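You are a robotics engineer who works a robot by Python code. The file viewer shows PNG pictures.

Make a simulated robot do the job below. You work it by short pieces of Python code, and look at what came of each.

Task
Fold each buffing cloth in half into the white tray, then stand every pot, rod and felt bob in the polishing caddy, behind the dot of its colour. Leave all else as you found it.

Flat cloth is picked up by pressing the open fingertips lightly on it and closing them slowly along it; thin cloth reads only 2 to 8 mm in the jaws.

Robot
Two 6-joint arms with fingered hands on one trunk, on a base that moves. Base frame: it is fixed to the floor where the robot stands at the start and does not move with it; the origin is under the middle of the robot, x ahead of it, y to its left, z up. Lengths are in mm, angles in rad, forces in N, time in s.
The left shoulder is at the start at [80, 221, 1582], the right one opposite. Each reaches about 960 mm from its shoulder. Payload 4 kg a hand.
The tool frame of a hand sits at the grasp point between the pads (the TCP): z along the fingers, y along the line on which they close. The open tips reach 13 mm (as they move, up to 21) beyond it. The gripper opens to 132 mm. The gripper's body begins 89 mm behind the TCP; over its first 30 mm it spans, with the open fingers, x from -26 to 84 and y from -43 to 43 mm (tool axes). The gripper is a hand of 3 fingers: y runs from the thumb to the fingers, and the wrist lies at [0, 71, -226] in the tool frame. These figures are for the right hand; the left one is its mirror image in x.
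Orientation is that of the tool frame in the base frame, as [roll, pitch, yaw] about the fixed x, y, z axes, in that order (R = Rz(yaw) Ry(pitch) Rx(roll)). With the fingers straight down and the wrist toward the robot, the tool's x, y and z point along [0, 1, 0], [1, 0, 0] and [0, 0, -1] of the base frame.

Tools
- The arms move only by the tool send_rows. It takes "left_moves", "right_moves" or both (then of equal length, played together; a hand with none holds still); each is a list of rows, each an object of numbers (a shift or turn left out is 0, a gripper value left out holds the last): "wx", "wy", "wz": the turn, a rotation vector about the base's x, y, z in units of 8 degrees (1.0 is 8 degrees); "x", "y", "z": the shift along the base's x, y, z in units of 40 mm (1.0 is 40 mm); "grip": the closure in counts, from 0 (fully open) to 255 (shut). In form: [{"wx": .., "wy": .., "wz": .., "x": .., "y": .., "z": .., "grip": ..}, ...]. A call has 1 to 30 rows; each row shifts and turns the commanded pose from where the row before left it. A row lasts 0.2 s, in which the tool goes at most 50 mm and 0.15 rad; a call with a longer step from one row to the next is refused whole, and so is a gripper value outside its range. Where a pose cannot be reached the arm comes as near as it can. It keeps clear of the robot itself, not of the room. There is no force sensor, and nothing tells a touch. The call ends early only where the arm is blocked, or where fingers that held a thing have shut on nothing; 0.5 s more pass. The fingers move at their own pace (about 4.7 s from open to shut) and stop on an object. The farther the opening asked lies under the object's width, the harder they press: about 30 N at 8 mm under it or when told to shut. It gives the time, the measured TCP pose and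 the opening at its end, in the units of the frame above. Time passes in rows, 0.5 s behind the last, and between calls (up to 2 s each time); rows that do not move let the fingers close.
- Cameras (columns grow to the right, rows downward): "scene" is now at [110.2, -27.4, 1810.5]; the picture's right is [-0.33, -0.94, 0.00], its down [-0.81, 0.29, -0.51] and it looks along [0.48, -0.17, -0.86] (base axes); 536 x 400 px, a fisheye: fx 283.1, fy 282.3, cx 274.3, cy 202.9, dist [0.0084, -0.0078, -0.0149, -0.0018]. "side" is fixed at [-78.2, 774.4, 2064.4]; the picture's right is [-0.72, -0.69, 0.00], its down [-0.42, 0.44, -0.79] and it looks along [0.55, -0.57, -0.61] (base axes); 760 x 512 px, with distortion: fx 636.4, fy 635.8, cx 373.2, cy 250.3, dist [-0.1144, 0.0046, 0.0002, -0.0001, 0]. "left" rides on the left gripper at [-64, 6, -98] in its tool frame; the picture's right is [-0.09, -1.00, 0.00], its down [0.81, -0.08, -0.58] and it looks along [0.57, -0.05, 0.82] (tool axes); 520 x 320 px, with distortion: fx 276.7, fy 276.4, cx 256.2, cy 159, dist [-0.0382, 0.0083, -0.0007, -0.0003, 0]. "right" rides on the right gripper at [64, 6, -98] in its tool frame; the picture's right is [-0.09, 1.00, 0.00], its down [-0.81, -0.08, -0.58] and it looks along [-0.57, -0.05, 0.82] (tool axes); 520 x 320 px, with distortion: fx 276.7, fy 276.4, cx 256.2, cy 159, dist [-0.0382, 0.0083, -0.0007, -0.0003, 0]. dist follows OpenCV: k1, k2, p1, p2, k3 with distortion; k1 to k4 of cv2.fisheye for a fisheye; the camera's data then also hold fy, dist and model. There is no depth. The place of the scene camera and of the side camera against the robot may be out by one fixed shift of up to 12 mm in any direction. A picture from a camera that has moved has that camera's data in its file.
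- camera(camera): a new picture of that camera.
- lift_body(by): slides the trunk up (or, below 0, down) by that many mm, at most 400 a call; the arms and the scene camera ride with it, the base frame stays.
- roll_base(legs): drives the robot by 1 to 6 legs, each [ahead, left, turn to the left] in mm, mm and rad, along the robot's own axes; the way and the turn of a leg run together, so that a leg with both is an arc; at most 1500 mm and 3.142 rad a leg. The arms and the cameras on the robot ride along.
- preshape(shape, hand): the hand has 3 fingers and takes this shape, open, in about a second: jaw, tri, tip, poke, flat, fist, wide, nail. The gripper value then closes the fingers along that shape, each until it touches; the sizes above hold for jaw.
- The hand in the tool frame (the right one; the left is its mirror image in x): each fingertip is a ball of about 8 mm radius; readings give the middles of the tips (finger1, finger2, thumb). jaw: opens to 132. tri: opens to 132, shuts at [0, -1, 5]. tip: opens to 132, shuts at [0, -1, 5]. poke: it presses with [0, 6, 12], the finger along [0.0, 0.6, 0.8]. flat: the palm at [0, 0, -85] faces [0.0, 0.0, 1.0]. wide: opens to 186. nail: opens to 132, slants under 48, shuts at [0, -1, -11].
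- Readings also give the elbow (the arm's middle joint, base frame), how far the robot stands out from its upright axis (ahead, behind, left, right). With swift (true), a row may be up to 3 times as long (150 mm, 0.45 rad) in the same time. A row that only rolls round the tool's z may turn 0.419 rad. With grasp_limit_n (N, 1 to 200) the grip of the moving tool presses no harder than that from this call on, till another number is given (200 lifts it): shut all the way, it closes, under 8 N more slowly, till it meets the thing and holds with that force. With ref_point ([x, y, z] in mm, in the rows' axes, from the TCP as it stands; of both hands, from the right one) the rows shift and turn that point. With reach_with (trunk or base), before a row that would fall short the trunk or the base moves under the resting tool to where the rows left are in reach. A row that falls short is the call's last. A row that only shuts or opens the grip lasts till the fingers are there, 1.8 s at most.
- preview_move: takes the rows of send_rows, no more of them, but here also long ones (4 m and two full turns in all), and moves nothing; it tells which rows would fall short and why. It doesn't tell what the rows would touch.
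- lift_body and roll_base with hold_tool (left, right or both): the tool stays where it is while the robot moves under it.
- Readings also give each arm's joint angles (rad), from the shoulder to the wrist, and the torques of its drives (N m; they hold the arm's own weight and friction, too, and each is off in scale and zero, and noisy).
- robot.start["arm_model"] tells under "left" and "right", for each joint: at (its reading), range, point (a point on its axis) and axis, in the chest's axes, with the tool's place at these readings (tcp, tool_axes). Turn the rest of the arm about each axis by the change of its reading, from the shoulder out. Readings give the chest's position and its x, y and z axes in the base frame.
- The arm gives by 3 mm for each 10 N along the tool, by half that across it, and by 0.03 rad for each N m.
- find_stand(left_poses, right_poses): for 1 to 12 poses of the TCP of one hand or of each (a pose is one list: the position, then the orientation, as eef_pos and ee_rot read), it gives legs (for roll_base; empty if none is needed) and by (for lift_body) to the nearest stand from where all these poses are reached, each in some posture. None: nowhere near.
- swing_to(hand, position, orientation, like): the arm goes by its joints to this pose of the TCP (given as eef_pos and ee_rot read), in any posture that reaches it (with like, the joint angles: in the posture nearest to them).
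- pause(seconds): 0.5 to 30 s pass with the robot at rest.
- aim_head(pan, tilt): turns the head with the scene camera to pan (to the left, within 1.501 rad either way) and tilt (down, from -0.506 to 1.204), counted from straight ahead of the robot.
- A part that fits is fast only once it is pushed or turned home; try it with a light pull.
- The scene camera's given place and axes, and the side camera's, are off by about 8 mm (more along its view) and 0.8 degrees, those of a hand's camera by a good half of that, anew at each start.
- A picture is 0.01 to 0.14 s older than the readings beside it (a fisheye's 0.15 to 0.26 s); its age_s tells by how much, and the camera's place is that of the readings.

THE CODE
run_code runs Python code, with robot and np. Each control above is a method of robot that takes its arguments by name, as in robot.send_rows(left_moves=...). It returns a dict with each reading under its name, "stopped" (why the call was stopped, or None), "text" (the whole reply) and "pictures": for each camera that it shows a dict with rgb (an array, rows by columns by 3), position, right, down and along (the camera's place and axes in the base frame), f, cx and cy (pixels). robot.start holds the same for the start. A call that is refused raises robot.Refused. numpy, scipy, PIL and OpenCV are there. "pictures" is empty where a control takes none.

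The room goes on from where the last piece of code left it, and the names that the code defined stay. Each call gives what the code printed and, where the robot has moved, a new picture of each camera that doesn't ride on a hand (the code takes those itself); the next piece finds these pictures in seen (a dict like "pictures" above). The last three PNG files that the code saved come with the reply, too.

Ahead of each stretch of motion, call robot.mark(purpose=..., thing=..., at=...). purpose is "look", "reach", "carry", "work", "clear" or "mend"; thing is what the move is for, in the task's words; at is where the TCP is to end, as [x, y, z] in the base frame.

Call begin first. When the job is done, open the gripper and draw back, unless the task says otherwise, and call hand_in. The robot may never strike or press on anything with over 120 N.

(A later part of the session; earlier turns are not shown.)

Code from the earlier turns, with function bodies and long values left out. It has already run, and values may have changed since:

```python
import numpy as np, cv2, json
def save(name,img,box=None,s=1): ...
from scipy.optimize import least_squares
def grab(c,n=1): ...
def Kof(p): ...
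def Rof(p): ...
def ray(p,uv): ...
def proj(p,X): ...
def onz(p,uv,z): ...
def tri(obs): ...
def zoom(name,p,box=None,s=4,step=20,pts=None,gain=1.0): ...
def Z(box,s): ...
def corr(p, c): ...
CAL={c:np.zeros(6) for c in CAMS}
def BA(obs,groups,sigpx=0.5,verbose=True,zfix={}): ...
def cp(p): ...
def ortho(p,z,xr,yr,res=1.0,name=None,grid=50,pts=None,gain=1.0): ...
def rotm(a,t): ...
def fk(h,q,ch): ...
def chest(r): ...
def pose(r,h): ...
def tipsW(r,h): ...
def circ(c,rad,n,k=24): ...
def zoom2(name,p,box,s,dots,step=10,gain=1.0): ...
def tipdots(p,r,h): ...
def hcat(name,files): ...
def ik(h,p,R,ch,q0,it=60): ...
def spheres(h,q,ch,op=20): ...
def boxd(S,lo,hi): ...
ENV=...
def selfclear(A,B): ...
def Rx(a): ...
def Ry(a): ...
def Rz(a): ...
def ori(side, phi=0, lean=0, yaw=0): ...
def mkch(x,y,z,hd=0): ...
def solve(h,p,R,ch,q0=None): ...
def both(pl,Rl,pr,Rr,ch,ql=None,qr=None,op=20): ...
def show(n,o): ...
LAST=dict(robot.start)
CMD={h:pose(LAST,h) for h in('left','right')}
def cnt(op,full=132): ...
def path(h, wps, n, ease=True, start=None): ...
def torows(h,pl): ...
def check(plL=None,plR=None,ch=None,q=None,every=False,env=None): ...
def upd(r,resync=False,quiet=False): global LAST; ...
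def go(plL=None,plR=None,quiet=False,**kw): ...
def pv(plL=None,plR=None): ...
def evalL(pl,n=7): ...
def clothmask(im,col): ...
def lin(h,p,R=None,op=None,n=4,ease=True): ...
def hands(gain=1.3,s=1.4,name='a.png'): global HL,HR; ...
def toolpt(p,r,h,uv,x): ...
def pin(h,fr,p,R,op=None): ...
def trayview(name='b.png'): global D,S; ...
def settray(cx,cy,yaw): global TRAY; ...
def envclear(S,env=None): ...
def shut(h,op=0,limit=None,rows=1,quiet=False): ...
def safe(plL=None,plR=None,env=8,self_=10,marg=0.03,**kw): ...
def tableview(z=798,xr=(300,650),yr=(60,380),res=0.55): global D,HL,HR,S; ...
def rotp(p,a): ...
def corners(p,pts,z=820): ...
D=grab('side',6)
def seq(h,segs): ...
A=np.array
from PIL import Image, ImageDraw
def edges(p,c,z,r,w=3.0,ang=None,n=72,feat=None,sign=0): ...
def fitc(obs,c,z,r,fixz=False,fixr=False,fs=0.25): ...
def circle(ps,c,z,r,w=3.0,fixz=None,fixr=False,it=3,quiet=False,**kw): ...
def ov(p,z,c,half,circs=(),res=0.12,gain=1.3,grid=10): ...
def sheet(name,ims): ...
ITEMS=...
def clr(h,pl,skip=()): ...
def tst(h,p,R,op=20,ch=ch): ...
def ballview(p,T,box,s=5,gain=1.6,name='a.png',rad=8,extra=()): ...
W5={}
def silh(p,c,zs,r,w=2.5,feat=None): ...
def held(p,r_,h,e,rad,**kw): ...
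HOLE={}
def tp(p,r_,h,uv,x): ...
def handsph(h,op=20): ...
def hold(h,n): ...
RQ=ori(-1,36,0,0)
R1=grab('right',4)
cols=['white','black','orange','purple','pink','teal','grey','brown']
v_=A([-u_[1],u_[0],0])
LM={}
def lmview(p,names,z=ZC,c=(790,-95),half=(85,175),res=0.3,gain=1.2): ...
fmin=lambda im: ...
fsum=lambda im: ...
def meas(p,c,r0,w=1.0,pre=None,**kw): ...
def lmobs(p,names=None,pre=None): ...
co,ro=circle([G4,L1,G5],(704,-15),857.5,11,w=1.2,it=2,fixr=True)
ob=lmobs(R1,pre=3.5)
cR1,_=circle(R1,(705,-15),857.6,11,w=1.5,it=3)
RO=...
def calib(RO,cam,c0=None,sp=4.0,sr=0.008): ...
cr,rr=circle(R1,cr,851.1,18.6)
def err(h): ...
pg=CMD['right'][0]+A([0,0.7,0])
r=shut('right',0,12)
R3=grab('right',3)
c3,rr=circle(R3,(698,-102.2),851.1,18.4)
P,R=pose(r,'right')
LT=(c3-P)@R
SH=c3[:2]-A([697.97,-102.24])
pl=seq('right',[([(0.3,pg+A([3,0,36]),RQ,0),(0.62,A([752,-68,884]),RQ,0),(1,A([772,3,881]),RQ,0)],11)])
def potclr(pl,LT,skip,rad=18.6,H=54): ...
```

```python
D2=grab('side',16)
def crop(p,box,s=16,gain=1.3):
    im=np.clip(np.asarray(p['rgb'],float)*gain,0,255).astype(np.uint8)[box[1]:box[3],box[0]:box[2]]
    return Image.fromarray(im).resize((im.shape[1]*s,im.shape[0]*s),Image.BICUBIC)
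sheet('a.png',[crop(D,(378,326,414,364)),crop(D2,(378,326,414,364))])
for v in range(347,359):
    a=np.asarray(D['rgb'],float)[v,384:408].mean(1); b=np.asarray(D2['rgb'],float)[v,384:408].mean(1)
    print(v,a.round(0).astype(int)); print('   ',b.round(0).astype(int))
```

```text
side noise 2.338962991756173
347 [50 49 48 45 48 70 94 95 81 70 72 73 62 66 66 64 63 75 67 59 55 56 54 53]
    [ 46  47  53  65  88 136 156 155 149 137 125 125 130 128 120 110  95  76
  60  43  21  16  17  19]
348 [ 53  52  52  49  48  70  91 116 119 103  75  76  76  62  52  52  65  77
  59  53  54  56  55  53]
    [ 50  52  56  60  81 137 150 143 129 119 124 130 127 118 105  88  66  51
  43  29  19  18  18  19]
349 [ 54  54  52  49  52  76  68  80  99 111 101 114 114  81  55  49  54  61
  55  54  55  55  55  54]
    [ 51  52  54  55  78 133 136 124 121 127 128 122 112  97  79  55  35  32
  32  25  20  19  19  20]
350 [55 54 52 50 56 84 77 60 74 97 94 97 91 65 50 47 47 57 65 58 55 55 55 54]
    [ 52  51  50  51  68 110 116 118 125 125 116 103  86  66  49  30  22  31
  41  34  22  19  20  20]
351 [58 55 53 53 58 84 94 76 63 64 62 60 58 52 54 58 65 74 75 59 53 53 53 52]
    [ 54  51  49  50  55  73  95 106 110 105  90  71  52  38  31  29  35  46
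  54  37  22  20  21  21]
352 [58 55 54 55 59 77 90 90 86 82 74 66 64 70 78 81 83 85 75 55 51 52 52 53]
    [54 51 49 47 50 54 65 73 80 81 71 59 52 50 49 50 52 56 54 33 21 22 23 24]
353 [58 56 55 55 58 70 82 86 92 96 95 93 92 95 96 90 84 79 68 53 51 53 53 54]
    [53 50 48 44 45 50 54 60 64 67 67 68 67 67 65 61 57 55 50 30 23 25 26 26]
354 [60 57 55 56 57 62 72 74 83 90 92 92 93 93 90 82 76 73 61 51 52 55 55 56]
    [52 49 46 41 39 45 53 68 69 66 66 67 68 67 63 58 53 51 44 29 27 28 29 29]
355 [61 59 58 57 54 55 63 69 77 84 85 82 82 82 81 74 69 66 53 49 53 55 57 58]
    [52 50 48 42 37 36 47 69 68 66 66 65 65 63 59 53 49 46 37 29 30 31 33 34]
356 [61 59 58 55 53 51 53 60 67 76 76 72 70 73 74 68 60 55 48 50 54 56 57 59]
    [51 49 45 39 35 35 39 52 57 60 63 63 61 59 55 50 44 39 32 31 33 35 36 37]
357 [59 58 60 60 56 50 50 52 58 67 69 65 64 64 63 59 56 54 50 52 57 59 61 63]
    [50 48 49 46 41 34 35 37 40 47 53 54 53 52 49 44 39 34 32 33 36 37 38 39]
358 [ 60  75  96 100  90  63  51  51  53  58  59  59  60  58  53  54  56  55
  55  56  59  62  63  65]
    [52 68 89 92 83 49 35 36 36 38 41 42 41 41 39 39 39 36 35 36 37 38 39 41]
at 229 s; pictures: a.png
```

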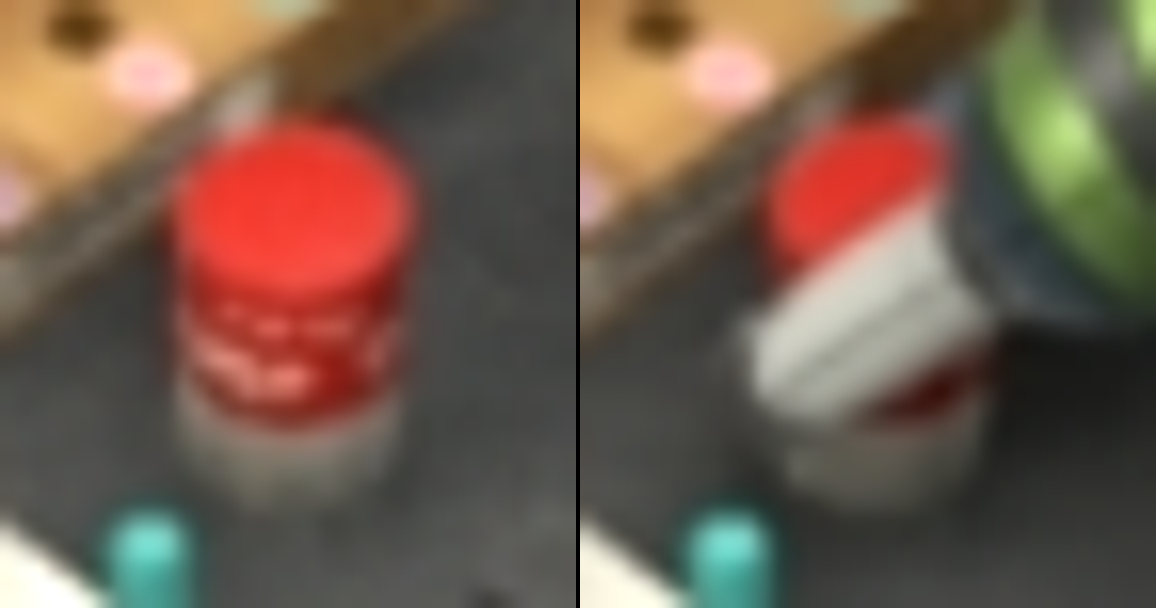

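```python
r=go(None,pl)
R4=grab('right',4)
def pnp(p,ob=None,show=True):
    """small correction of this picture's camera pose from the caddy's marks; returns residual summary"""
    ob=ob or lmobs(p,pre=2.0)
    res={k:(v[1]-LM[k][0])[:2] for k,v in ob.items()}
    if show: print({k:v.round(1).tolist() for k,v in res.items()})
    return ob,res
ob4,res=pnp(R4)
P,R=pose(r,'right'); e=P+R@LT; print('lid by kinematics',e.round(2)); circle(R4,e,e[2],18.4)
RO+=[(R4,LM[k][0],v[0],1.0) for k,v in ob4.items()]
zoom('a.png',R4,None,s=2,step=40,gain=1.0)
```

```text
left [590.8 191.  924.4] err [ 0.8  1.  -0.6] [-0.  -0.1 -0. ] open 35.5 [[-12.4, 27.1, 5.8], [11.9, 26.6, 5.3], [0.1, -27.4, 3.8]]
right [771.8   4.4 881.1] err [-0.2  1.4  0.1] [-0.1 -0.2 -0.1] open 31.5 [[12.0, 22.0, 5.1], [-11.4, 23.3, 4.7], [0.6, -22.5, 2.5]]
t 232.1 stopped None chest [55.6, 33.4, 1328.6] base [52.1, 35.3, 0.002]
right noise 3.81092585308369
{'hpink': [-0.2, 0.1], 'dpink': [-0.1, 0.2], 'wred': [-0.3, 0.5], 'wyellow': [-0.3, 0.5], 'dyellowW': [-0.4, 0.3], 'dgreenW': [-0.4, 0.2]}
lid by kinematics [772.83   2.05 893.  ]
circle [772.97   2.27 893.  ] d 36.92 e 0.09 0.93 71
at 232 s; pictures: scene, side, a.png
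```

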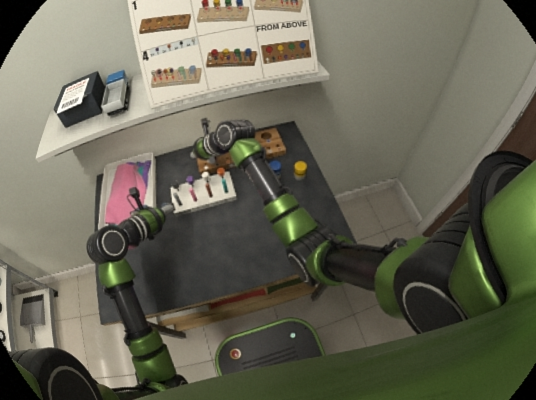

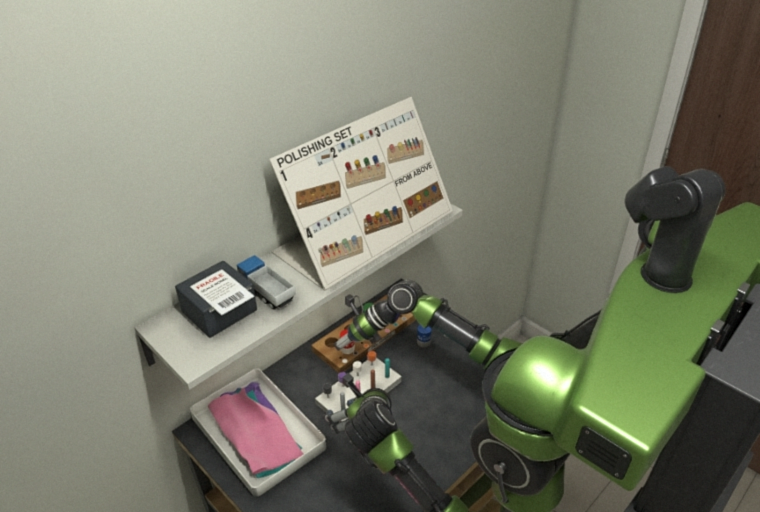

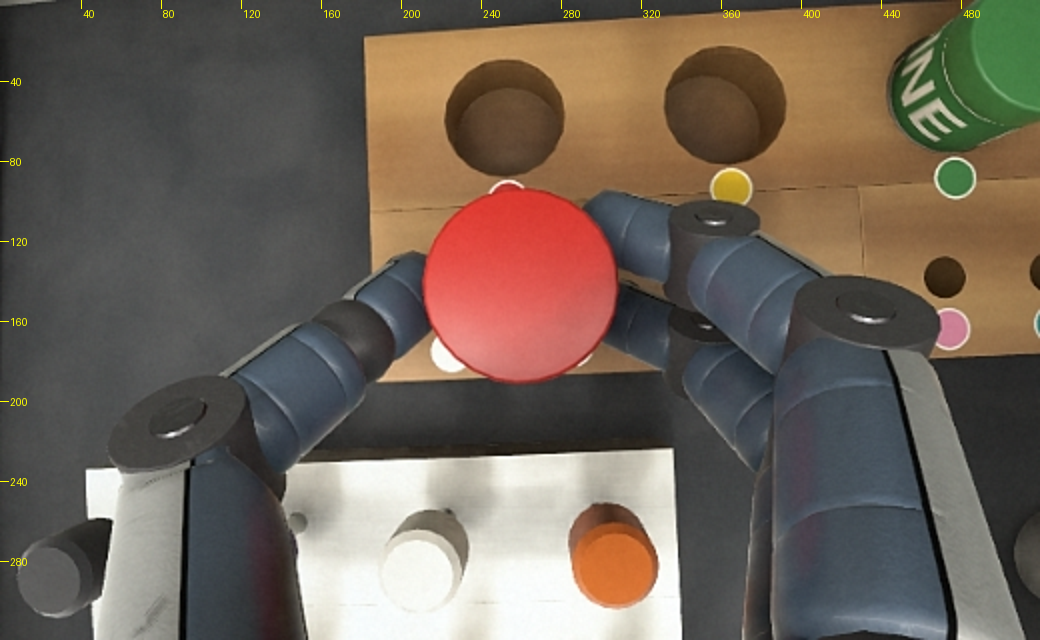

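```python
LT=(A([772.97,2.27,893.0])-P)@R
def over(h,LT,tgt,dz,Rh,n=6,arc=(-10,0,6)):
    P,R=pose(LAST,h); c=P+R@LT
    p1=CMD[h][0]+A([tgt[0]-c[0],tgt[1]-c[1],dz])
    return seq(h,[([(0.7,p1+A(arc),Rh,0),(1,p1,Rh,0)],n)])
TG=A([832.25,4.25])
pl=over('right',LT,TG,-11,RQ)
if safe(None,pl):
    r=go(None,pl)
    R5=grab('right',4); ob5,res=pnp(R5)
    P,R=pose(r,'right'); e=P+R@LT; print('lid by kinematics',e.round(2)); c5,_=circle(R5,e,e[2],18.4)
    zoom('a.png',R5,None,s=2,step=40,gain=1.0)
    for z in (855,857,859,861): circle([R4],(828.7,-135),z,18.5,w=2.5,ang=(60,240),n=50,fixr=True)
```

```text
{'eL': (72, 'trayN', 'row', 0), 'eR': (12, 'shelfM', 'row', 3), 'self': (147, 16, 19, 'row', 0), 'mL': (0.34, 'row', 0), 'mR': (0.84, 'row', 0), 'dq': (0.07, 0)} steps [(14, 0.0)]
left [590.8 190.9 924.3] err [ 0.8  0.9 -0.7] [-0.  -0.1 -0. ] open 35.5 [[-12.4, 27.1, 5.8], [11.9, 26.6, 5.3], [0.1, -27.4, 3.8]]
right [831.1   6.4 869.8] err [-0.2  1.4 -0.2] [-0.  -0.2 -0.1] open 31.5 [[12.3, 20.9, 3.9], [-11.4, 23.3, 4.7], [0.6, -22.5, 2.5]]
t 233.7 stopped None chest [55.9, 33.3, 1328.6] base [52.1, 35.3, 0.002]
right noise 5.989687067829394
{'hwhite': [-0.4, 0.2], 'dwhite': [-0.2, 0.3], 'hblack': [-0.6, 0.1], 'dblack': [-0.4, 0.1], 'horange': [-0.5, 0.0], 'dorange': [-0.4, 0.2], 'hpink': [-0.5, 0.2]}
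lid by kinematics [832.27   4.26 881.7 ]
circle [831.69   4.41 881.7 ] d 37.28 e 0.09 0.99 72
circle [ 828.6  -136.82  855.  ] d 37.0 e 0.01 1.0 30
circle [ 827.79 -135.2   857.  ] d 37.0 e 0.02 1.0 30
circle [ 827.02 -133.56  859.  ] d 37.0 e 0.0 1.0 30
circle [ 826.37 -131.98  861.  ] d 37.0 e 0.11 0.82 28
at 234 s; pictures: scene, side, a.png
```

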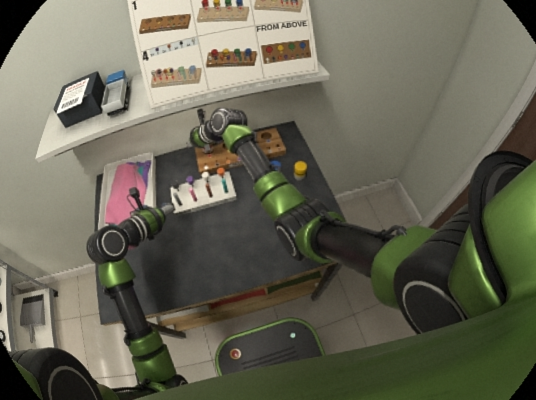

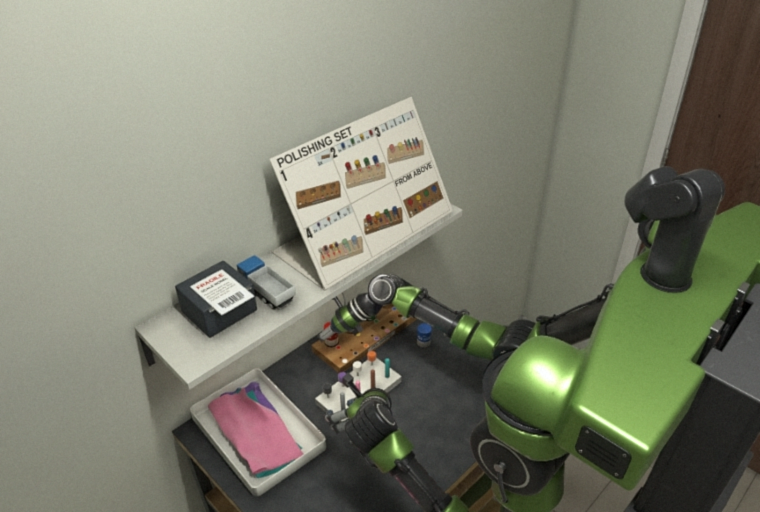

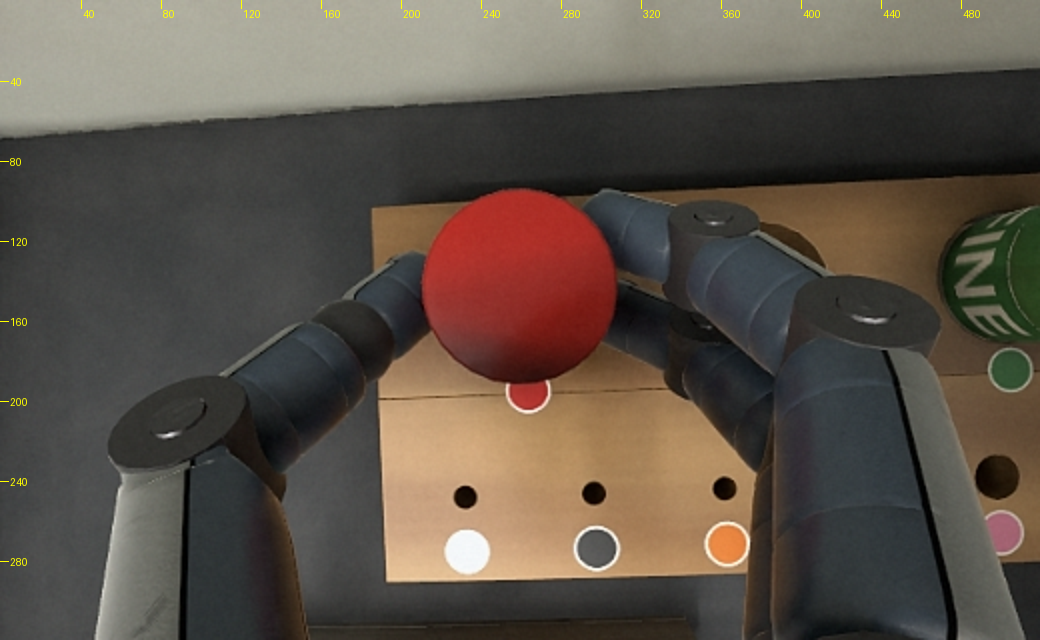

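```python
ITEMS['pgreen']=[828.7,-135,18.7,857]
LT=(c5-P)@R
p1=CMD['right'][0].copy()
pl=seq('right',[([(0.3,p1+A([0.35,-0.4,-2]),RQ,0),(1,p1+A([0.35,-0.4,-10]),RQ,0)],4,False)])
r=go(None,pl)
R6=grab('right',3); P,R=pose(r,'right'); e=P+R@LT; print('lid by kinematics',e.round(2)); circle(R6,e,e[2],18.6); print(r['right_joint torques'])
```

```text
left [590.9 190.9 924.3] err [ 0.9  0.9 -0.7] [-0.  -0.1 -0. ] open 35.5 [[-12.4, 27.1, 5.8], [11.9, 26.6, 5.3], [0.1, -27.4, 3.8]]
right [831.1   6.5 860.4] err [-0.5  1.9  0.4] [-0.  -0.2 -0.1] open 31.5 [[12.3, 20.9, 3.9], [-11.4, 23.3, 4.7], [0.6, -22.5, 2.5]]
t 234.9 stopped None chest [55.9, 33.3, 1328.6] base [52.1, 35.3, 0.002]
right noise 4.479178500468416
lid by kinematics [831.69   4.51 872.3 ]
circle [831.78   4.49 872.3 ] d 37.15 e 0.1 0.96 72
[-0.59, 19.6, 1.51, 6.3, 0.34, 0.83, -0.05]
at 235 s; pictures: scene, side
```

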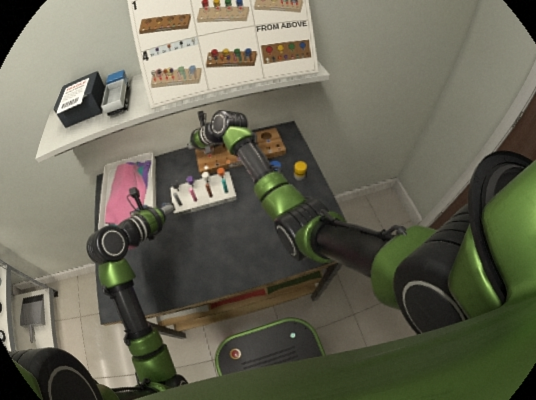

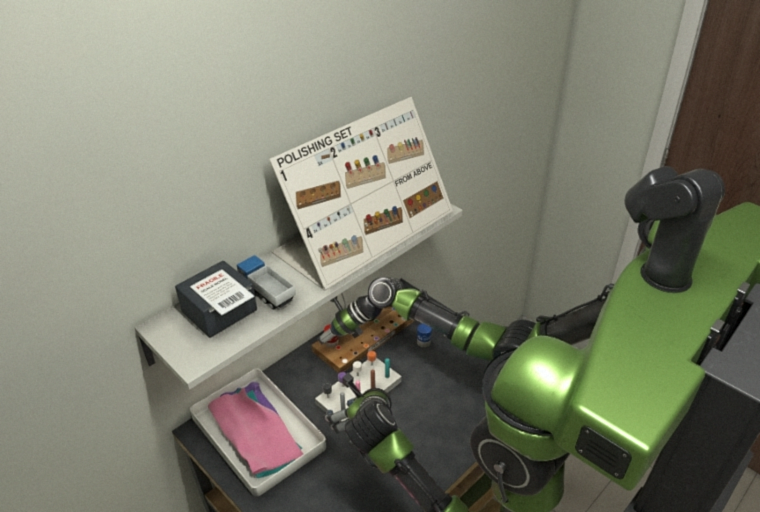

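```python
p1=CMD['right'][0].copy(); pa=p1+A([0.3,-0.3,-13])
pl=seq('right',[([(1,pa,RQ,0)],3)])
r=go(None,pl)
ITEMS['pred']=[833,4.6,18.7,857]
robot.mark(purpose="reach",thing="blue pot",at=[668,-183,839])
pl=seq('right',[([(1,pa,RQ,45)],2,False),([(0.27,pa+A([-14,0,25]),ori(-1,38,0,0),46),(0.55,A([760,-70,900]),ori(-1,41,0,0),50),(0.82,A([665,-155,900]),ori(-1,40,0,0),54),(1,A([638,-184,884]),ori(-1,39,0,0),54)],14)])
print(clr('right',pl,['pred']),clr('right',pl[1:]))
if safe(None,pl,env=2):
    r=go(None,pl)
    R7=grab('right',4); ob7,res=pnp(R7)
    cb,rr=circle(R7,(670,-183),851.1,18.5,w=4)
    zoom('a.png',R7,None,s=2,step=40,gain=1.0)
```

```text
left [590.7 190.9 924.5] err [ 0.7  0.9 -0.5] [ 0.  -0.2  0. ] open 35.5 [[-12.4, 27.1, 5.8], [11.9, 26.6, 5.3], [0.1, -27.4, 3.8]]
right [831.7   5.5 849. ] err [-0.2  1.2  2. ] [-0.1 -0.3 -0.1] open 31.5 [[12.3, 20.9, 3.9], [-11.4, 23.3, 4.7], [0.6, -22.5, 2.5]]
t 235.9 stopped None chest [55.6, 33.3, 1328.7] base [52.1, 35.3, 0.002]
(20.5, 'pyellow', 'sph', 6, 'row', 15) (3.0, 'pred', 'sph', 12, 'row', 0)
{'eL': (72, 'trayN', 'row', 0), 'eR': (3, 'caddy', 'row', 0), 'self': (165, 16, 19, 'row', 6), 'mL': (0.34, 'row', 0), 'mR': (0.52, 'row', 14), 'dq': (0.13, 8)} steps [(45, 0.017)]
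left [590.8 190.5 924.5] err [ 0.8  0.5 -0.5] [ 0.  -0.1  0. ] open 35.5 [[-12.4, 27.1, 5.8], [11.9, 26.6, 5.3], [0.1, -27.4, 3.8]]
right [ 637.  -182.8  884.1] err [-1.   1.2  0.1] [-0.1 -0.1  0.3] open 52.8 [[12.0, 33.9, 5.3], [-13.0, 34.7, 4.6], [0.0, -35.0, 4.1]]
t 240.5 stopped None chest [54.7, 32.7, 1328.7] base [52.1, 35.3, 0.002]
right noise 4.915920115571028
{}
circle [ 669.79 -181.76  851.1 ] d 36.7 e 0.01 1.0 72
at 240 s; pictures: scene, side, a.png
```

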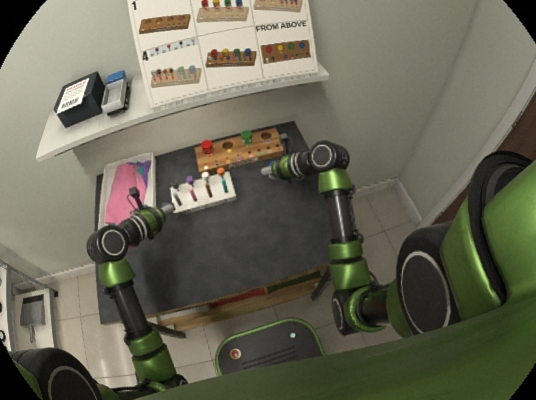

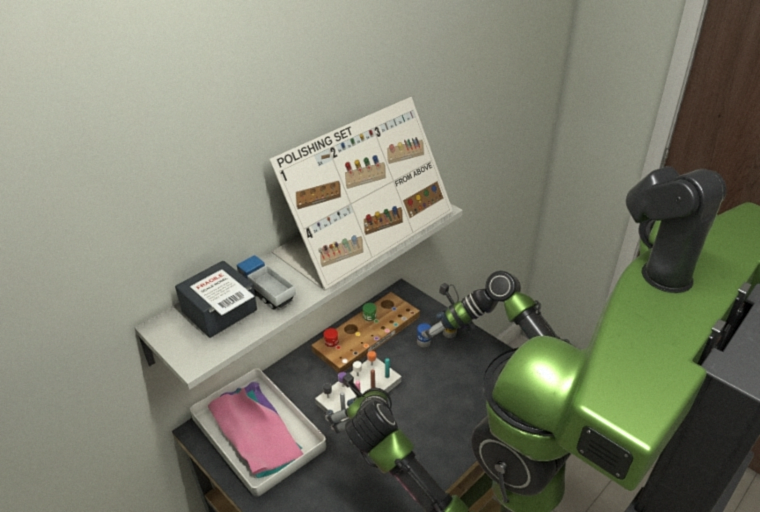

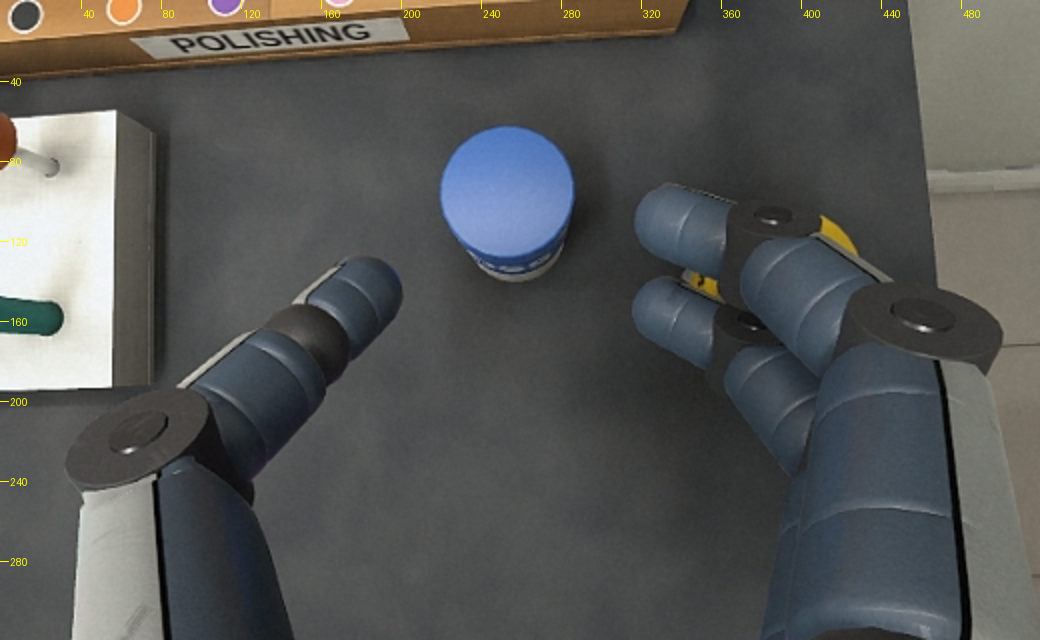

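```python
ITEMS['pblue']=[669.6,-181.8,18.7,851]; ITEMS['pyellow']=[640.5,-259,18.7,851]
want=A([669.5-1.0,-181.85+2.2,839])
pg=want-A([-0.3,1.4,0.2])
pl=seq('right',[([(0.6,pg+A([-8,0,16]),ori(-1,37,0,0),50),(1,pg,RQ,45)],6)])
print(clr('right',pl,['pblue']),clr('right',pl))
if safe(None,pl):
    r=go(None,pl)
    R8=grab('right',3)
    c8,rr=circle(R8,cb,851.1,18.4)
    P,R=pose(r,'right'); print('lid-TCP',(c8-P).round(2))
    ballview(R8,tipsW(r,'right'),(140,80,400,210),s=4,gain=1.2)
```

```text
(6.2, 'pyellow', 'sph', 9, 'row', 5) (3.5, 'pblue', 'sph', 6, 'row', 5)
{'eL': (72, 'trayN', 'row', 0), 'eR': (51, 'caddy', 'row', 5), 'self': (253, 16, 16, 'row', 0), 'mL': (0.34, 'row', 0), 'mR': (0.53, 'row', 0), 'dq': (0.05, 0)} steps [(12, 0.012)]
left [590.8 190.5 924.4] err [ 0.8  0.5 -0.6] [ 0.  -0.1  0. ] open 35.5 [[-12.4, 27.1, 5.8], [11.9, 26.6, 5.3], [0.1, -27.4, 3.8]]
right [ 668.1 -180.   839.1] err [-0.7  1.1  0.3] [-0.2 -0.2  0.2] open 45.0 [[10.9, 30.2, 4.2], [-11.5, 30.0, 4.9], [0.6, -31.6, 4.4]]
t 242.2 stopped None chest [54.9, 32.7, 1328.7] base [52.1, 35.3, 0.002]
right noise 3.8620609652094617
circle [ 669.39 -181.87  851.1 ] d 36.78 e 0.08 1.0 72
lid-TCP [ 1.29 -1.87 12.  ]
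at 242 s; pictures: scene, side, a.png
```

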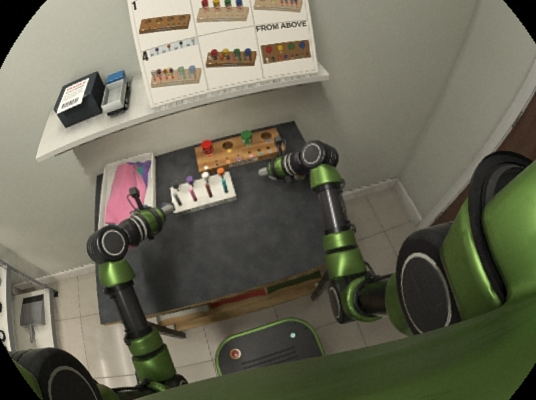

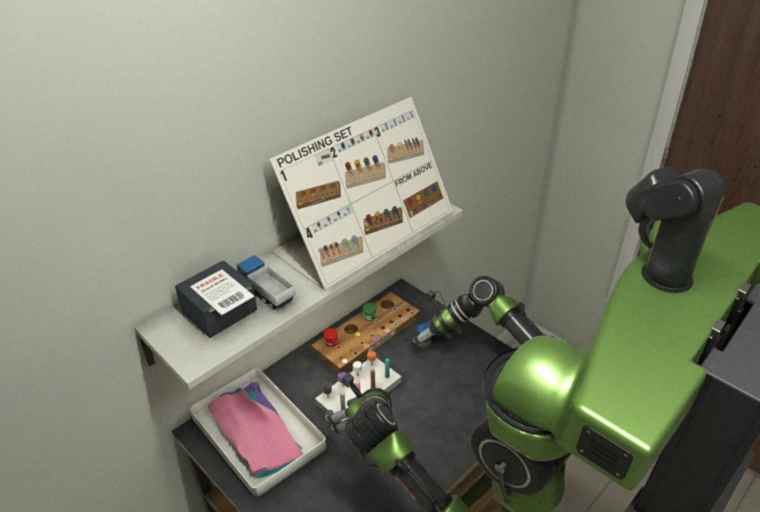

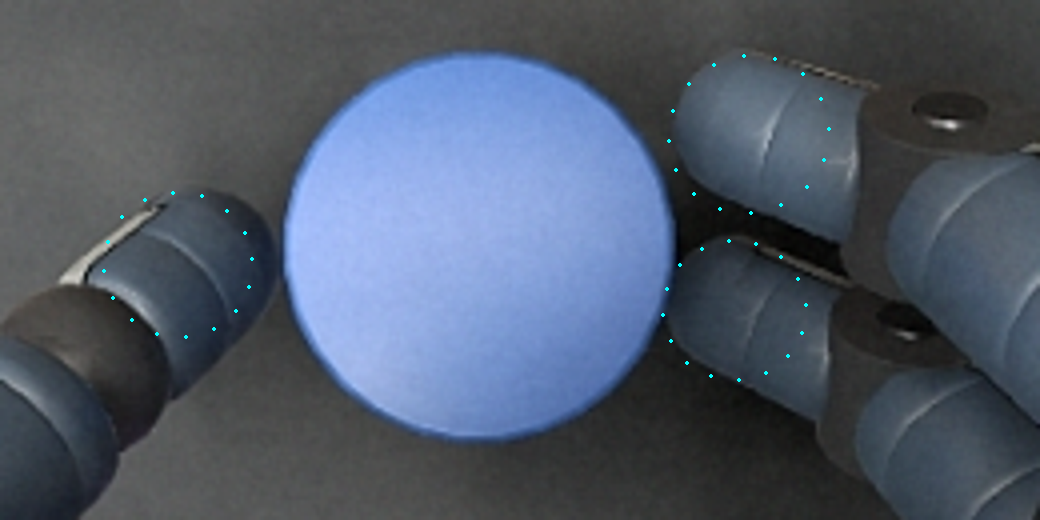

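```python
pg=CMD['right'][0].copy()
r=go(None,[(pg,RQ,38),(pg,RQ,30),(pg,RQ,0)],grasp_limit_n=12)
R9=grab('right',3)
c3,rr=circle(R9,c8,851.1,18.4)
P,R=pose(r,'right'); LT=(c3-P)@R; SH=c3[:2]-c8[:2]; print('lid in tool',LT.round(2),'shift',SH.round(2))
robot.mark(purpose="carry",thing="blue pot",at=[825,-203,848])
pl=seq('right',[([(0.4,pg+A([6,0,34]),RQ,0),(0.7,A([715,-192,883]),RQ,0),(1,A([764,-204,881]),RQ,0)],8)])
print(clr('right',pl,['pblue']),potclr(pl,LT,['pblue']))
if np.linalg.norm(SH)<2.5 and 29<r['right_opening']<35 and safe(None,pl):
    r=go(None,pl)
    R10=grab('right',4); ob10,res=pnp(R10)
    P,R=pose(r,'right'); e=P+R@LT; print('lid by kinematics',e.round(2)); c5,_=circle(R10,e,e[2],18.4)
    zoom('a.png',R10,None,s=2,step=40,gain=1.0)
```

```text
left [590.8 190.5 924.4] err [ 0.8  0.5 -0.6] [ 0.  -0.1  0. ] open 35.5 [[-12.4, 27.1, 5.8], [11.9, 26.6, 5.3], [0.1, -27.4, 3.8]]
right [ 667.7 -179.8  838.5] err [-1.1  1.2 -0.3] [-0.2 -0.2  0.2] open 32.0 [[13.0, 23.0, 4.6], [-12.4, 25.9, 4.9], [0.6, -21.9, 2.7]]
t 243.7 stopped None chest [54.9, 32.7, 1328.6] base [52.1, 35.3, 0.002]
right noise 3.748338627122521
circle [ 668.53 -183.22  851.1 ] d 36.92 e 0.09 1.0 72
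lid in tool [ 8.1   3.47 -9.67] shift [-0.86 -1.35]
(21.1, 'pyellow', 'sph', 10, 'row', 0) (15.6, 'caddy', 7)
{'eL': (72, 'trayN', 'row', 0), 'eR': (35, 'shelfM', 'row', 7), 'self': (266, 16, 18, 'row', 0), 'mL': (0.34, 'row', 0), 'mR': (0.52, 'row', 3), 'dq': (0.08, 5)} steps [(26, 0.0)]
left [590.8 190.4 924.5] err [ 0.8  0.4 -0.5] [ 0.  -0.1  0. ] open 35.5 [[-12.4, 27.1, 5.8], [11.9, 26.6, 5.3], [0.1, -27.4, 3.8]]
right [ 762.8 -202.8  880.9] err [-1.2  1.2 -0.1] [-0.2 -0.2  0.2] open 31.2 [[13.0, 23.0, 4.6], [-12.2, 24.3, 5.5], [0.6, -21.9, 2.7]]
t 245.9 stopped None chest [55.6, 32.5, 1328.6] base [52.1, 35.3, 0.002]
right noise 3.70366645688845
{'horange': [-0.3, 0.0], 'dorange': [-0.2, -0.1], 'hpurple': [-0.3, -0.1], 'dpurple': [-0.1, -0.2], 'hpink': [-0.2, 0.1], 'wyellow': [-0.3, 0.4], 'dyellowW': [-0.3, 0.1], 'dgreenW': [-0.3, -0.0], 'wblue': [-0.3, 0.1]}
lid by kinematics [ 763.63 -206.22  893.5 ]
circle [ 764.02 -206.01  893.5 ] d 36.93 e 0.09 0.87 71
at 246 s; pictures: scene, side, a.png
```

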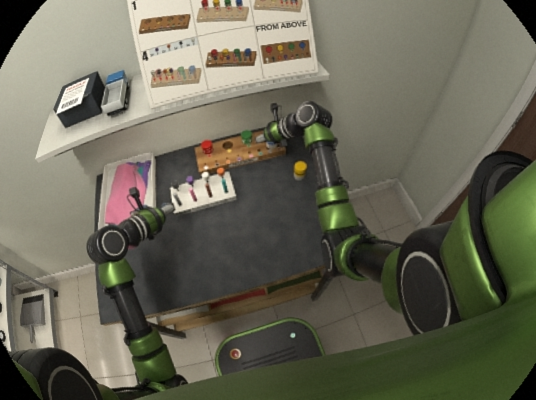

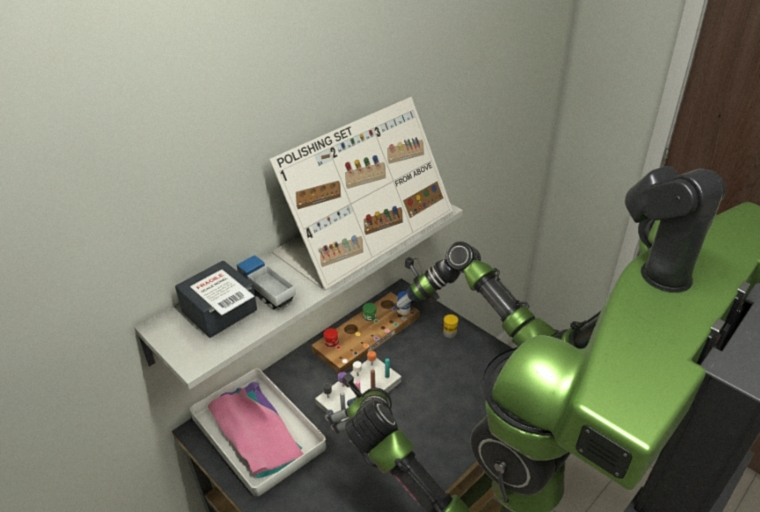

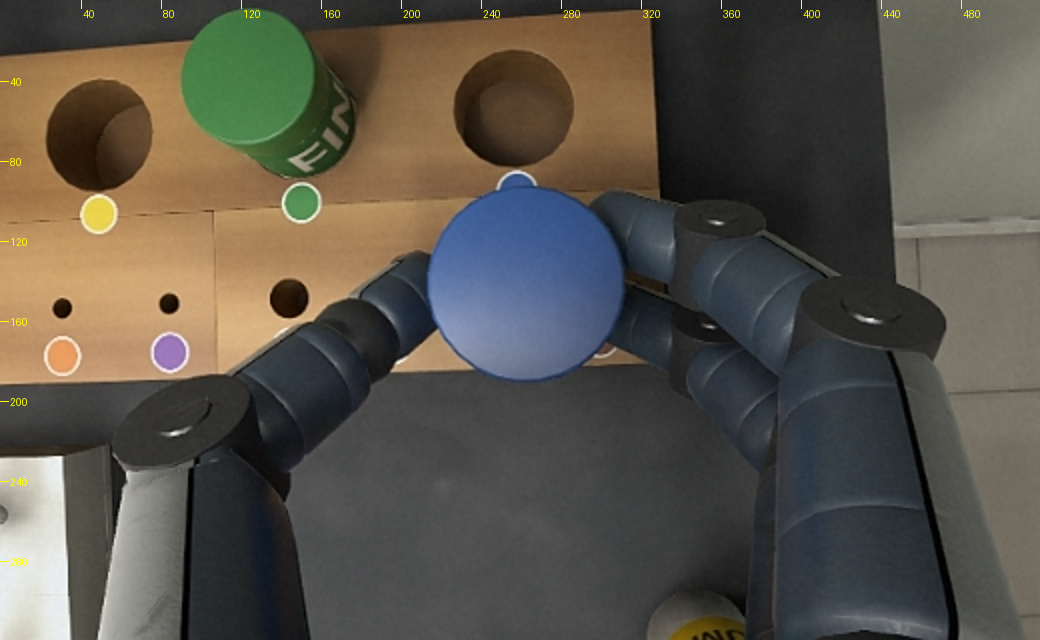

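```python
circle([R4,R10],(828.3,-135),857.5,18.4,w=2.5)
LT=(c5-P)@R
TG=A([825.9,-205.5])
pl=over('right',LT,TG,-11.5,RQ)
print(clr('right',pl,['pblue']))
if safe(None,pl):
    r=go(None,pl)
    R11=grab('right',4); ob,res=pnp(R11)
    P,R=pose(r,'right'); e=P+R@LT; print('lid by kinematics',e.round(2)); c5,_=circle(R11,e,e[2],18.4)
    off=np.mean(list(res.values()),0); print('map offset',off.round(2),'lid - target',(c5[:2]-(LM['wblue'][0][:2]+off-A([0.3,0.55]))).round(2))
```

```text
view 0 [ 827.54 -134.69] d 36.83 e 0.02 1.0 22
   view 1 [ 827.67 -135.41] d 36.87 e 0.1 0.96 72
circle [ 827.9  -135.15  857.01] d 37.01 e 0.09 0.97 94
(27.4, 'pgreen', 'sph', 14, 'row', 5)
{'eL': (72, 'trayN', 'row', 0), 'eR': (11, 'shelfM', 'row', 2), 'self': (299, 18, 30, 'row', 5), 'mL': (0.34, 'row', 0), 'mR': (0.58, 'row', 0), 'dq': (0.07, 0)} steps [(15, 0.0)]
left [590.6 190.5 924.8] err [ 0.6  0.5 -0.2] [ 0.  -0.1  0. ] open 35.5 [[-12.4, 27.1, 5.8], [11.9, 26.6, 5.3], [0.1, -27.4, 3.8]]
right [ 824.8 -202.8  869.5] err [-1.1  0.7  0. ] [-0.2 -0.2  0.2] open 31.2 [[13.0, 23.0, 4.6], [-12.2, 24.3, 5.5], [0.6, -21.9, 2.7]]
t 247.8 stopped None chest [55.8, 32.5, 1328.6] base [52.1, 35.3, 0.002]
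right noise 3.991430781245534
{'horange': [-0.3, -0.1], 'dorange': [-0.0, -0.3], 'hteal': [-0.2, 0.1], 'dteal': [0.1, 0.0], 'hgrey': [-0.2, 0.2], 'dgrey': [0.0, 0.1], 'hbrown': [-0.3, 0.2], 'dbrown': [-0.1, 0.2], 'wyellow': [-0.2, 0.3], 'dyellowW': [-0.2, 0.0]}
lid by kinematics [ 826.02 -206.01  882.1 ]
circle [ 825.82 -206.06  882.1 ] d 37.28 e 0.08 0.97 72
map offset [-0.14  0.09] lid - target [-0.23 -0.53]
at 248 s; pictures: scene, side
```

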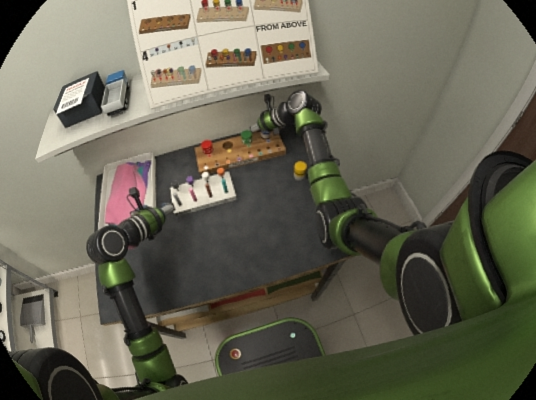

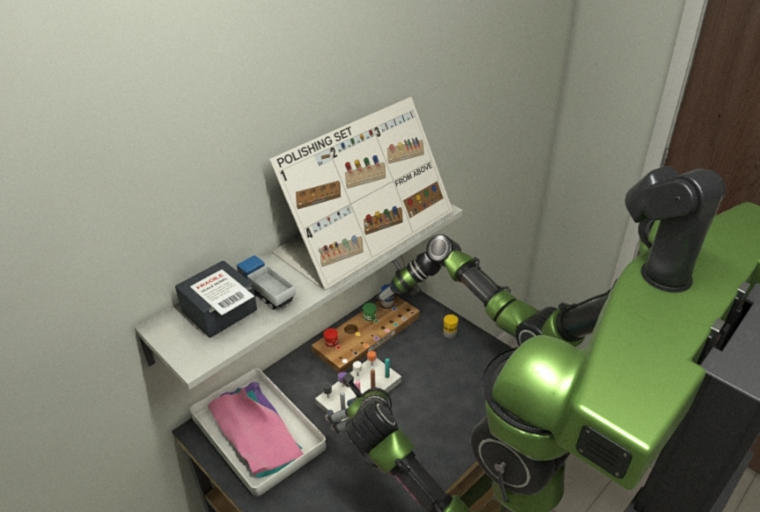

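```python
LT=(c5-P)@R
p1=CMD['right'][0].copy(); dxy=A([0.3,0.6,0])
pl=seq('right',[([(0.3,p1+dxy+A([0,0,-2]),RQ,0),(1,p1+dxy+A([0,0,-10]),RQ,0)],4,False)])
r=go(None,pl,quiet=True)
R6=grab('right',3); P,R=pose(r,'right'); e=P+R@LT; print('lid by kinematics',e.round(2),'err',err('right').round(1)); c6_,r6=circle(R6,e,e[2],18.6)
free=abs(err('right')[2])<1.0 and np.linalg.norm(c6_-e)<0.6 and abs(2*r6-37.1)<0.45
print('free',free)
if free:
    pa=CMD['right'][0]+A([0,0,-11])
    r=go(None,seq('right',[([(1,pa,RQ,0)],3)]))
    ITEMS['pblue']=[826.3,-205,18.7,857]
    pl=seq('right',[([(1,pa,RQ,44)],2,False),([(0.35,pa+A([-14,0,25]),ori(-1,38,0,0),46),(0.7,A([720,-240,898]),ori(-1,40,0,0),50),(1,A([610,-260,884]),ori(-1,39,0,0),54)],12)])
    print(clr('right',pl,['pblue']),clr('right',pl[1:]))
    robot.mark(purpose="reach",thing="yellow pot",at=[639,-257,839])
    if safe(None,pl,env=2):
        r=go(None,pl)
        R7=grab('right',4)
        cy,rr=circle(R7,(640.5,-259),851.1,18.5,w=4)
        zoom('a.png',R7,None,s=2,step=40,gain=1.0)
```

```text
right noise 4.389520996534671
lid by kinematics [ 826.12 -204.76  872.1 ] err [-1.1  1.4 -0. ]
circle [ 825.96 -204.84  872.1 ] d 37.35 e 0.09 0.97 72
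free True
left [590.7 190.5 924.8] err [ 0.7  0.5 -0.2] [ 0.  -0.1  0. ] open 35.5 [[-12.4, 27.1, 5.8], [11.9, 26.6, 5.3], [0.1, -27.4, 3.8]]
right [ 825.5 -201.5  849.2] err [-0.7  1.4  0.7] [-0.3 -0.2  0.2] open 31.2 [[13.0, 23.0, 4.6], [-12.2, 24.3, 5.5], [0.6, -21.9, 2.7]]
t 250.5 stopped None chest [55.8, 32.5, 1328.7] base [52.1, 35.3, 0.002]
(2.5, 'pgreen', 'sph', 14, 'row', 1) (1.5, 'pblue', 'sph', 6, 'row', 0)
{'eL': (72, 'trayN', 'row', 0), 'eR': (5, 'caddy', 'row', 0), 'self': (269, 31, 30, 'row', 13), 'mL': (0.34, 'row', 0), 'mR': (0.37, 'row', 13), 'dq': (0.14, 8)} steps [(36, 0.01)]
left [590.8 190.5 924.8] err [ 0.8  0.5 -0.2] [ 0.  -0.1  0. ] open 35.5 [[-12.4, 27.1, 5.8], [11.9, 26.6, 5.3], [0.1, -27.4, 3.8]]
right [ 609.3 -258.6  884.6] err [-0.7  1.4  0.6] [ 0.  -0.2  0.2] open 53.0 [[12.0, 34.5, 5.2], [-11.7, 34.0, 5.6], [0.3, -34.9, 4.7]]
t 254.8 stopped None chest [54.6, 32.5, 1328.7] base [52.1, 35.3, 0.002]
right noise 3.8773622683088784
circle [ 640.39 -257.22  851.1 ] d 37.18 e 0.08 1.0 72
at 255 s; pictures: scene, side, a.png
```

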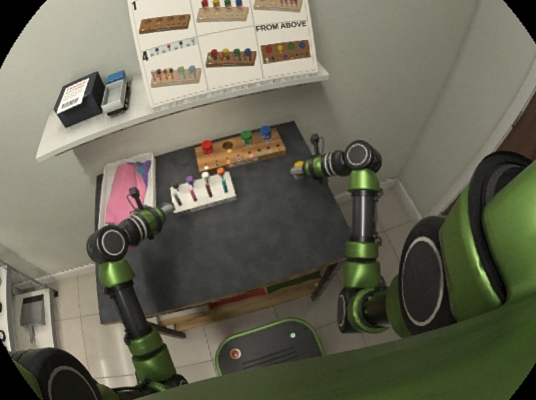

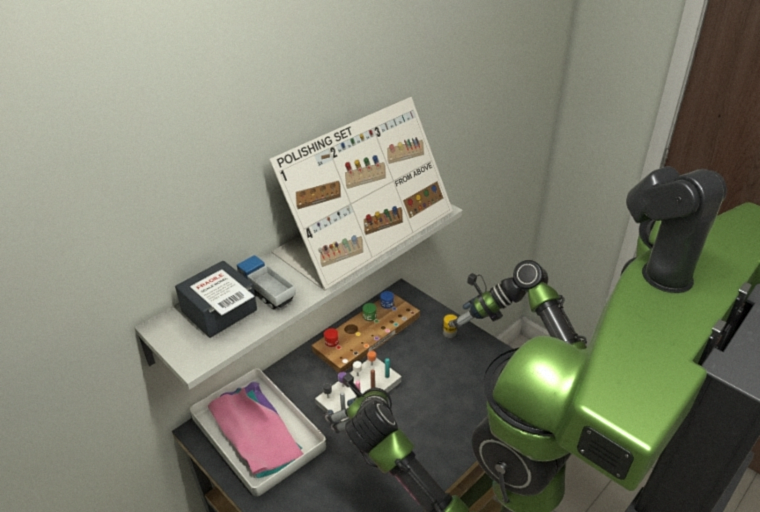

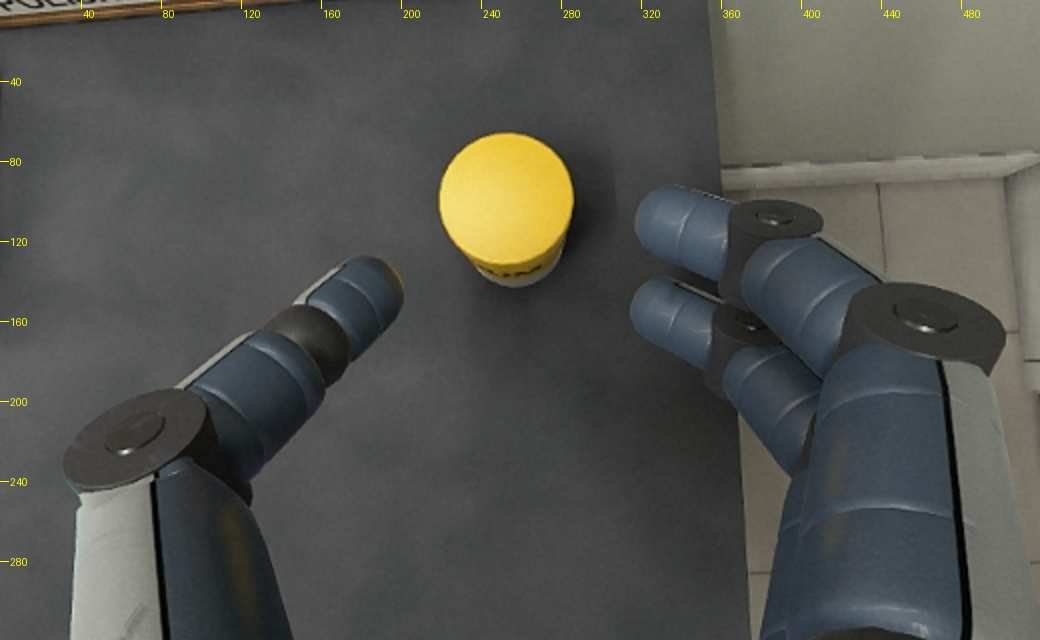

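```python
ITEMS['pyellow']=[640.2,-257.3,18.7,851]
print('at the well',clr('right',[(A([830,-62.5,849.5]),RQ,43)],['pyellow']),clr('right',[(A([830,-62.5,851.5]),RQ,43)],['pyellow']))
want=A([640.1-1.0,-257.3+2.2,840.5])
pg=want-A([-0.7,1.2,0.3])
pl=seq('right',[([(0.6,pg+A([-8,0,16]),ori(-1,37,0,0),50),(1,pg,RQ,45)],6)])
if safe(None,pl):
    r=go(None,pl)
    R8=grab('right',3)
    c8,rr=circle(R8,cy,851.1,18.4)
    P,R=pose(r,'right'); dd=c8-P; print('lid-TCP',dd.round(2))
    if abs(dd[0]-1)<1.2 and abs(dd[1]+2)<1.2:
        r=go(None,[(pg,RQ,38),(pg,RQ,30),(pg,RQ,0)],grasp_limit_n=12)
        R9=grab('right',3)
        c3,rr=circle(R9,c8,851.1,18.4)
        P,R=pose(r,'right'); LT=(c3-P)@R; SH=c3[:2]-c8[:2]; print('lid in tool',LT.round(2),'shift',SH.round(2))
        robot.mark(purpose="carry",thing="yellow pot",at=[830,-63,850])
        pl=seq('right',[([(0.25,pg+A([5,6,32]),RQ,0),(0.6,A([700,-165,885]),RQ,0),(1,A([768,-63,882]),RQ,0)],11)])
        print(clr('right',pl,['pyellow']),potclr(pl,LT,['pyellow']))
        if np.linalg.norm(SH)<2.5 and 29<r['right_opening']<36 and safe(None,pl):
            r=go(None,pl)
            R10=grab('right',4); ob10,res=pnp(R10)
            P,R=pose(r,'right'); e=P+R@LT; print('lid by kinematics',e.round(2)); c5,_=circle(R10,e,e[2],18.4)
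            zoom('a.png',R10,None,s=2,step=40,gain=1.0)
```

```text
at the well (2.6, 'pred', 'sph', 14, 'row', 0) (3.2, 'pred', 'sph', 14, 'row', 0)
{'eL': (72, 'trayN', 'row', 0), 'eR': (55, 'tab', 'row', 5), 'self': (271, 31, 30, 'row', 0), 'mL': (0.34, 'row', 0), 'mR': (0.38, 'row', 0), 'dq': (0.05, 0)} steps [(11, 0.012)]
left [590.7 190.5 924.8] err [ 0.7  0.5 -0.2] [ 0.  -0.1  0. ] open 35.5 [[-12.4, 27.1, 5.8], [11.9, 26.6, 5.3], [0.1, -27.4, 3.8]]
right [ 638.6 -255.3  841.2] err [-1.2  1.   1. ] [ 0.  -0.3  0.2] open 45.0 [[11.8, 31.1, 5.1], [-12.3, 30.0, 5.5], [0.4, -30.3, 3.4]]
t 256.4 stopped None chest [54.9, 32.4, 1328.7] base [52.1, 35.3, 0.002]
right noise 3.7337126613764084
circle [ 640.04 -257.07  851.1 ] d 37.11 e 0.01 1.0 72
lid-TCP [ 1.44 -1.77  9.9 ]
left [590.7 190.5 924.8] err [ 0.7  0.5 -0.2] [ 0.  -0.1  0. ] open 35.5 [[-12.4, 27.1, 5.8], [11.9, 26.6, 5.3], [0.1, -27.4, 3.8]]
right [ 638.6 -255.2  841.1] err [-1.2  1.1  0.9] [ 0.  -0.3  0.2] open 32.5 [[12.0, 22.1, 4.9], [-12.9, 24.0, 5.2], [0.6, -23.5, 3.0]]
t 257.8 stopped None chest [54.8, 32.5, 1328.7] base [52.1, 35.3, 0.002]
right noise 3.8086861510057584
circle [ 638.98 -257.87  851.1 ] d 37.4 e 0.01 1.0 72
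lid in tool [ 6.22  2.66 -7.84] shift [-1.05 -0.79]
(49.3, 'borange', 'sph', 15, 'row', 9) (14.0, 'caddy', 10)
{'eL': (72, 'trayN', 'row', 0), 'eR': (35, 'shelfM', 'row', 10), 'self': (190, 16, 18, 'row', 10), 'mL': (0.34, 'row', 0), 'mR': (0.4, 'row', 2), 'dq': (0.09, 5)} steps [(41, 0.0)]
left [590.7 190.9 924.7] err [ 0.7  0.9 -0.3] [ 0.  -0.1  0. ] open 35.5 [[-12.4, 27.1, 5.8], [11.9, 26.6, 5.3], [0.1, -27.4, 3.8]]
right [766.4 -61.7 882.7] err [-1.6  1.3  0.7] [-0.1 -0.1  0.1] open 32.0 [[12.0, 22.1, 4.9], [-12.9, 24.0, 5.2], [0.6, -23.5, 3.0]]
t 260.6 stopped None chest [55.6, 33.1, 1328.6] base [52.1, 35.3, 0.002]
right noise 5.7743169162210775
{'hwhite': [-1.0, -0.2], 'hgrey': [-0.7, -0.2], 'dredW': [-1.2, 0.1], 'wyellow': [-0.9, 0.2], 'dgreenW': [-0.8, -0.2], 'dblueW': [-0.7, -0.3]}
lid by kinematics [766.82 -64.34 892.7 ]
circle [766.52 -64.09 892.7 ] d 37.22 e 0.02 0.94 72
at 261 s; pictures: scene, side, a.png
```

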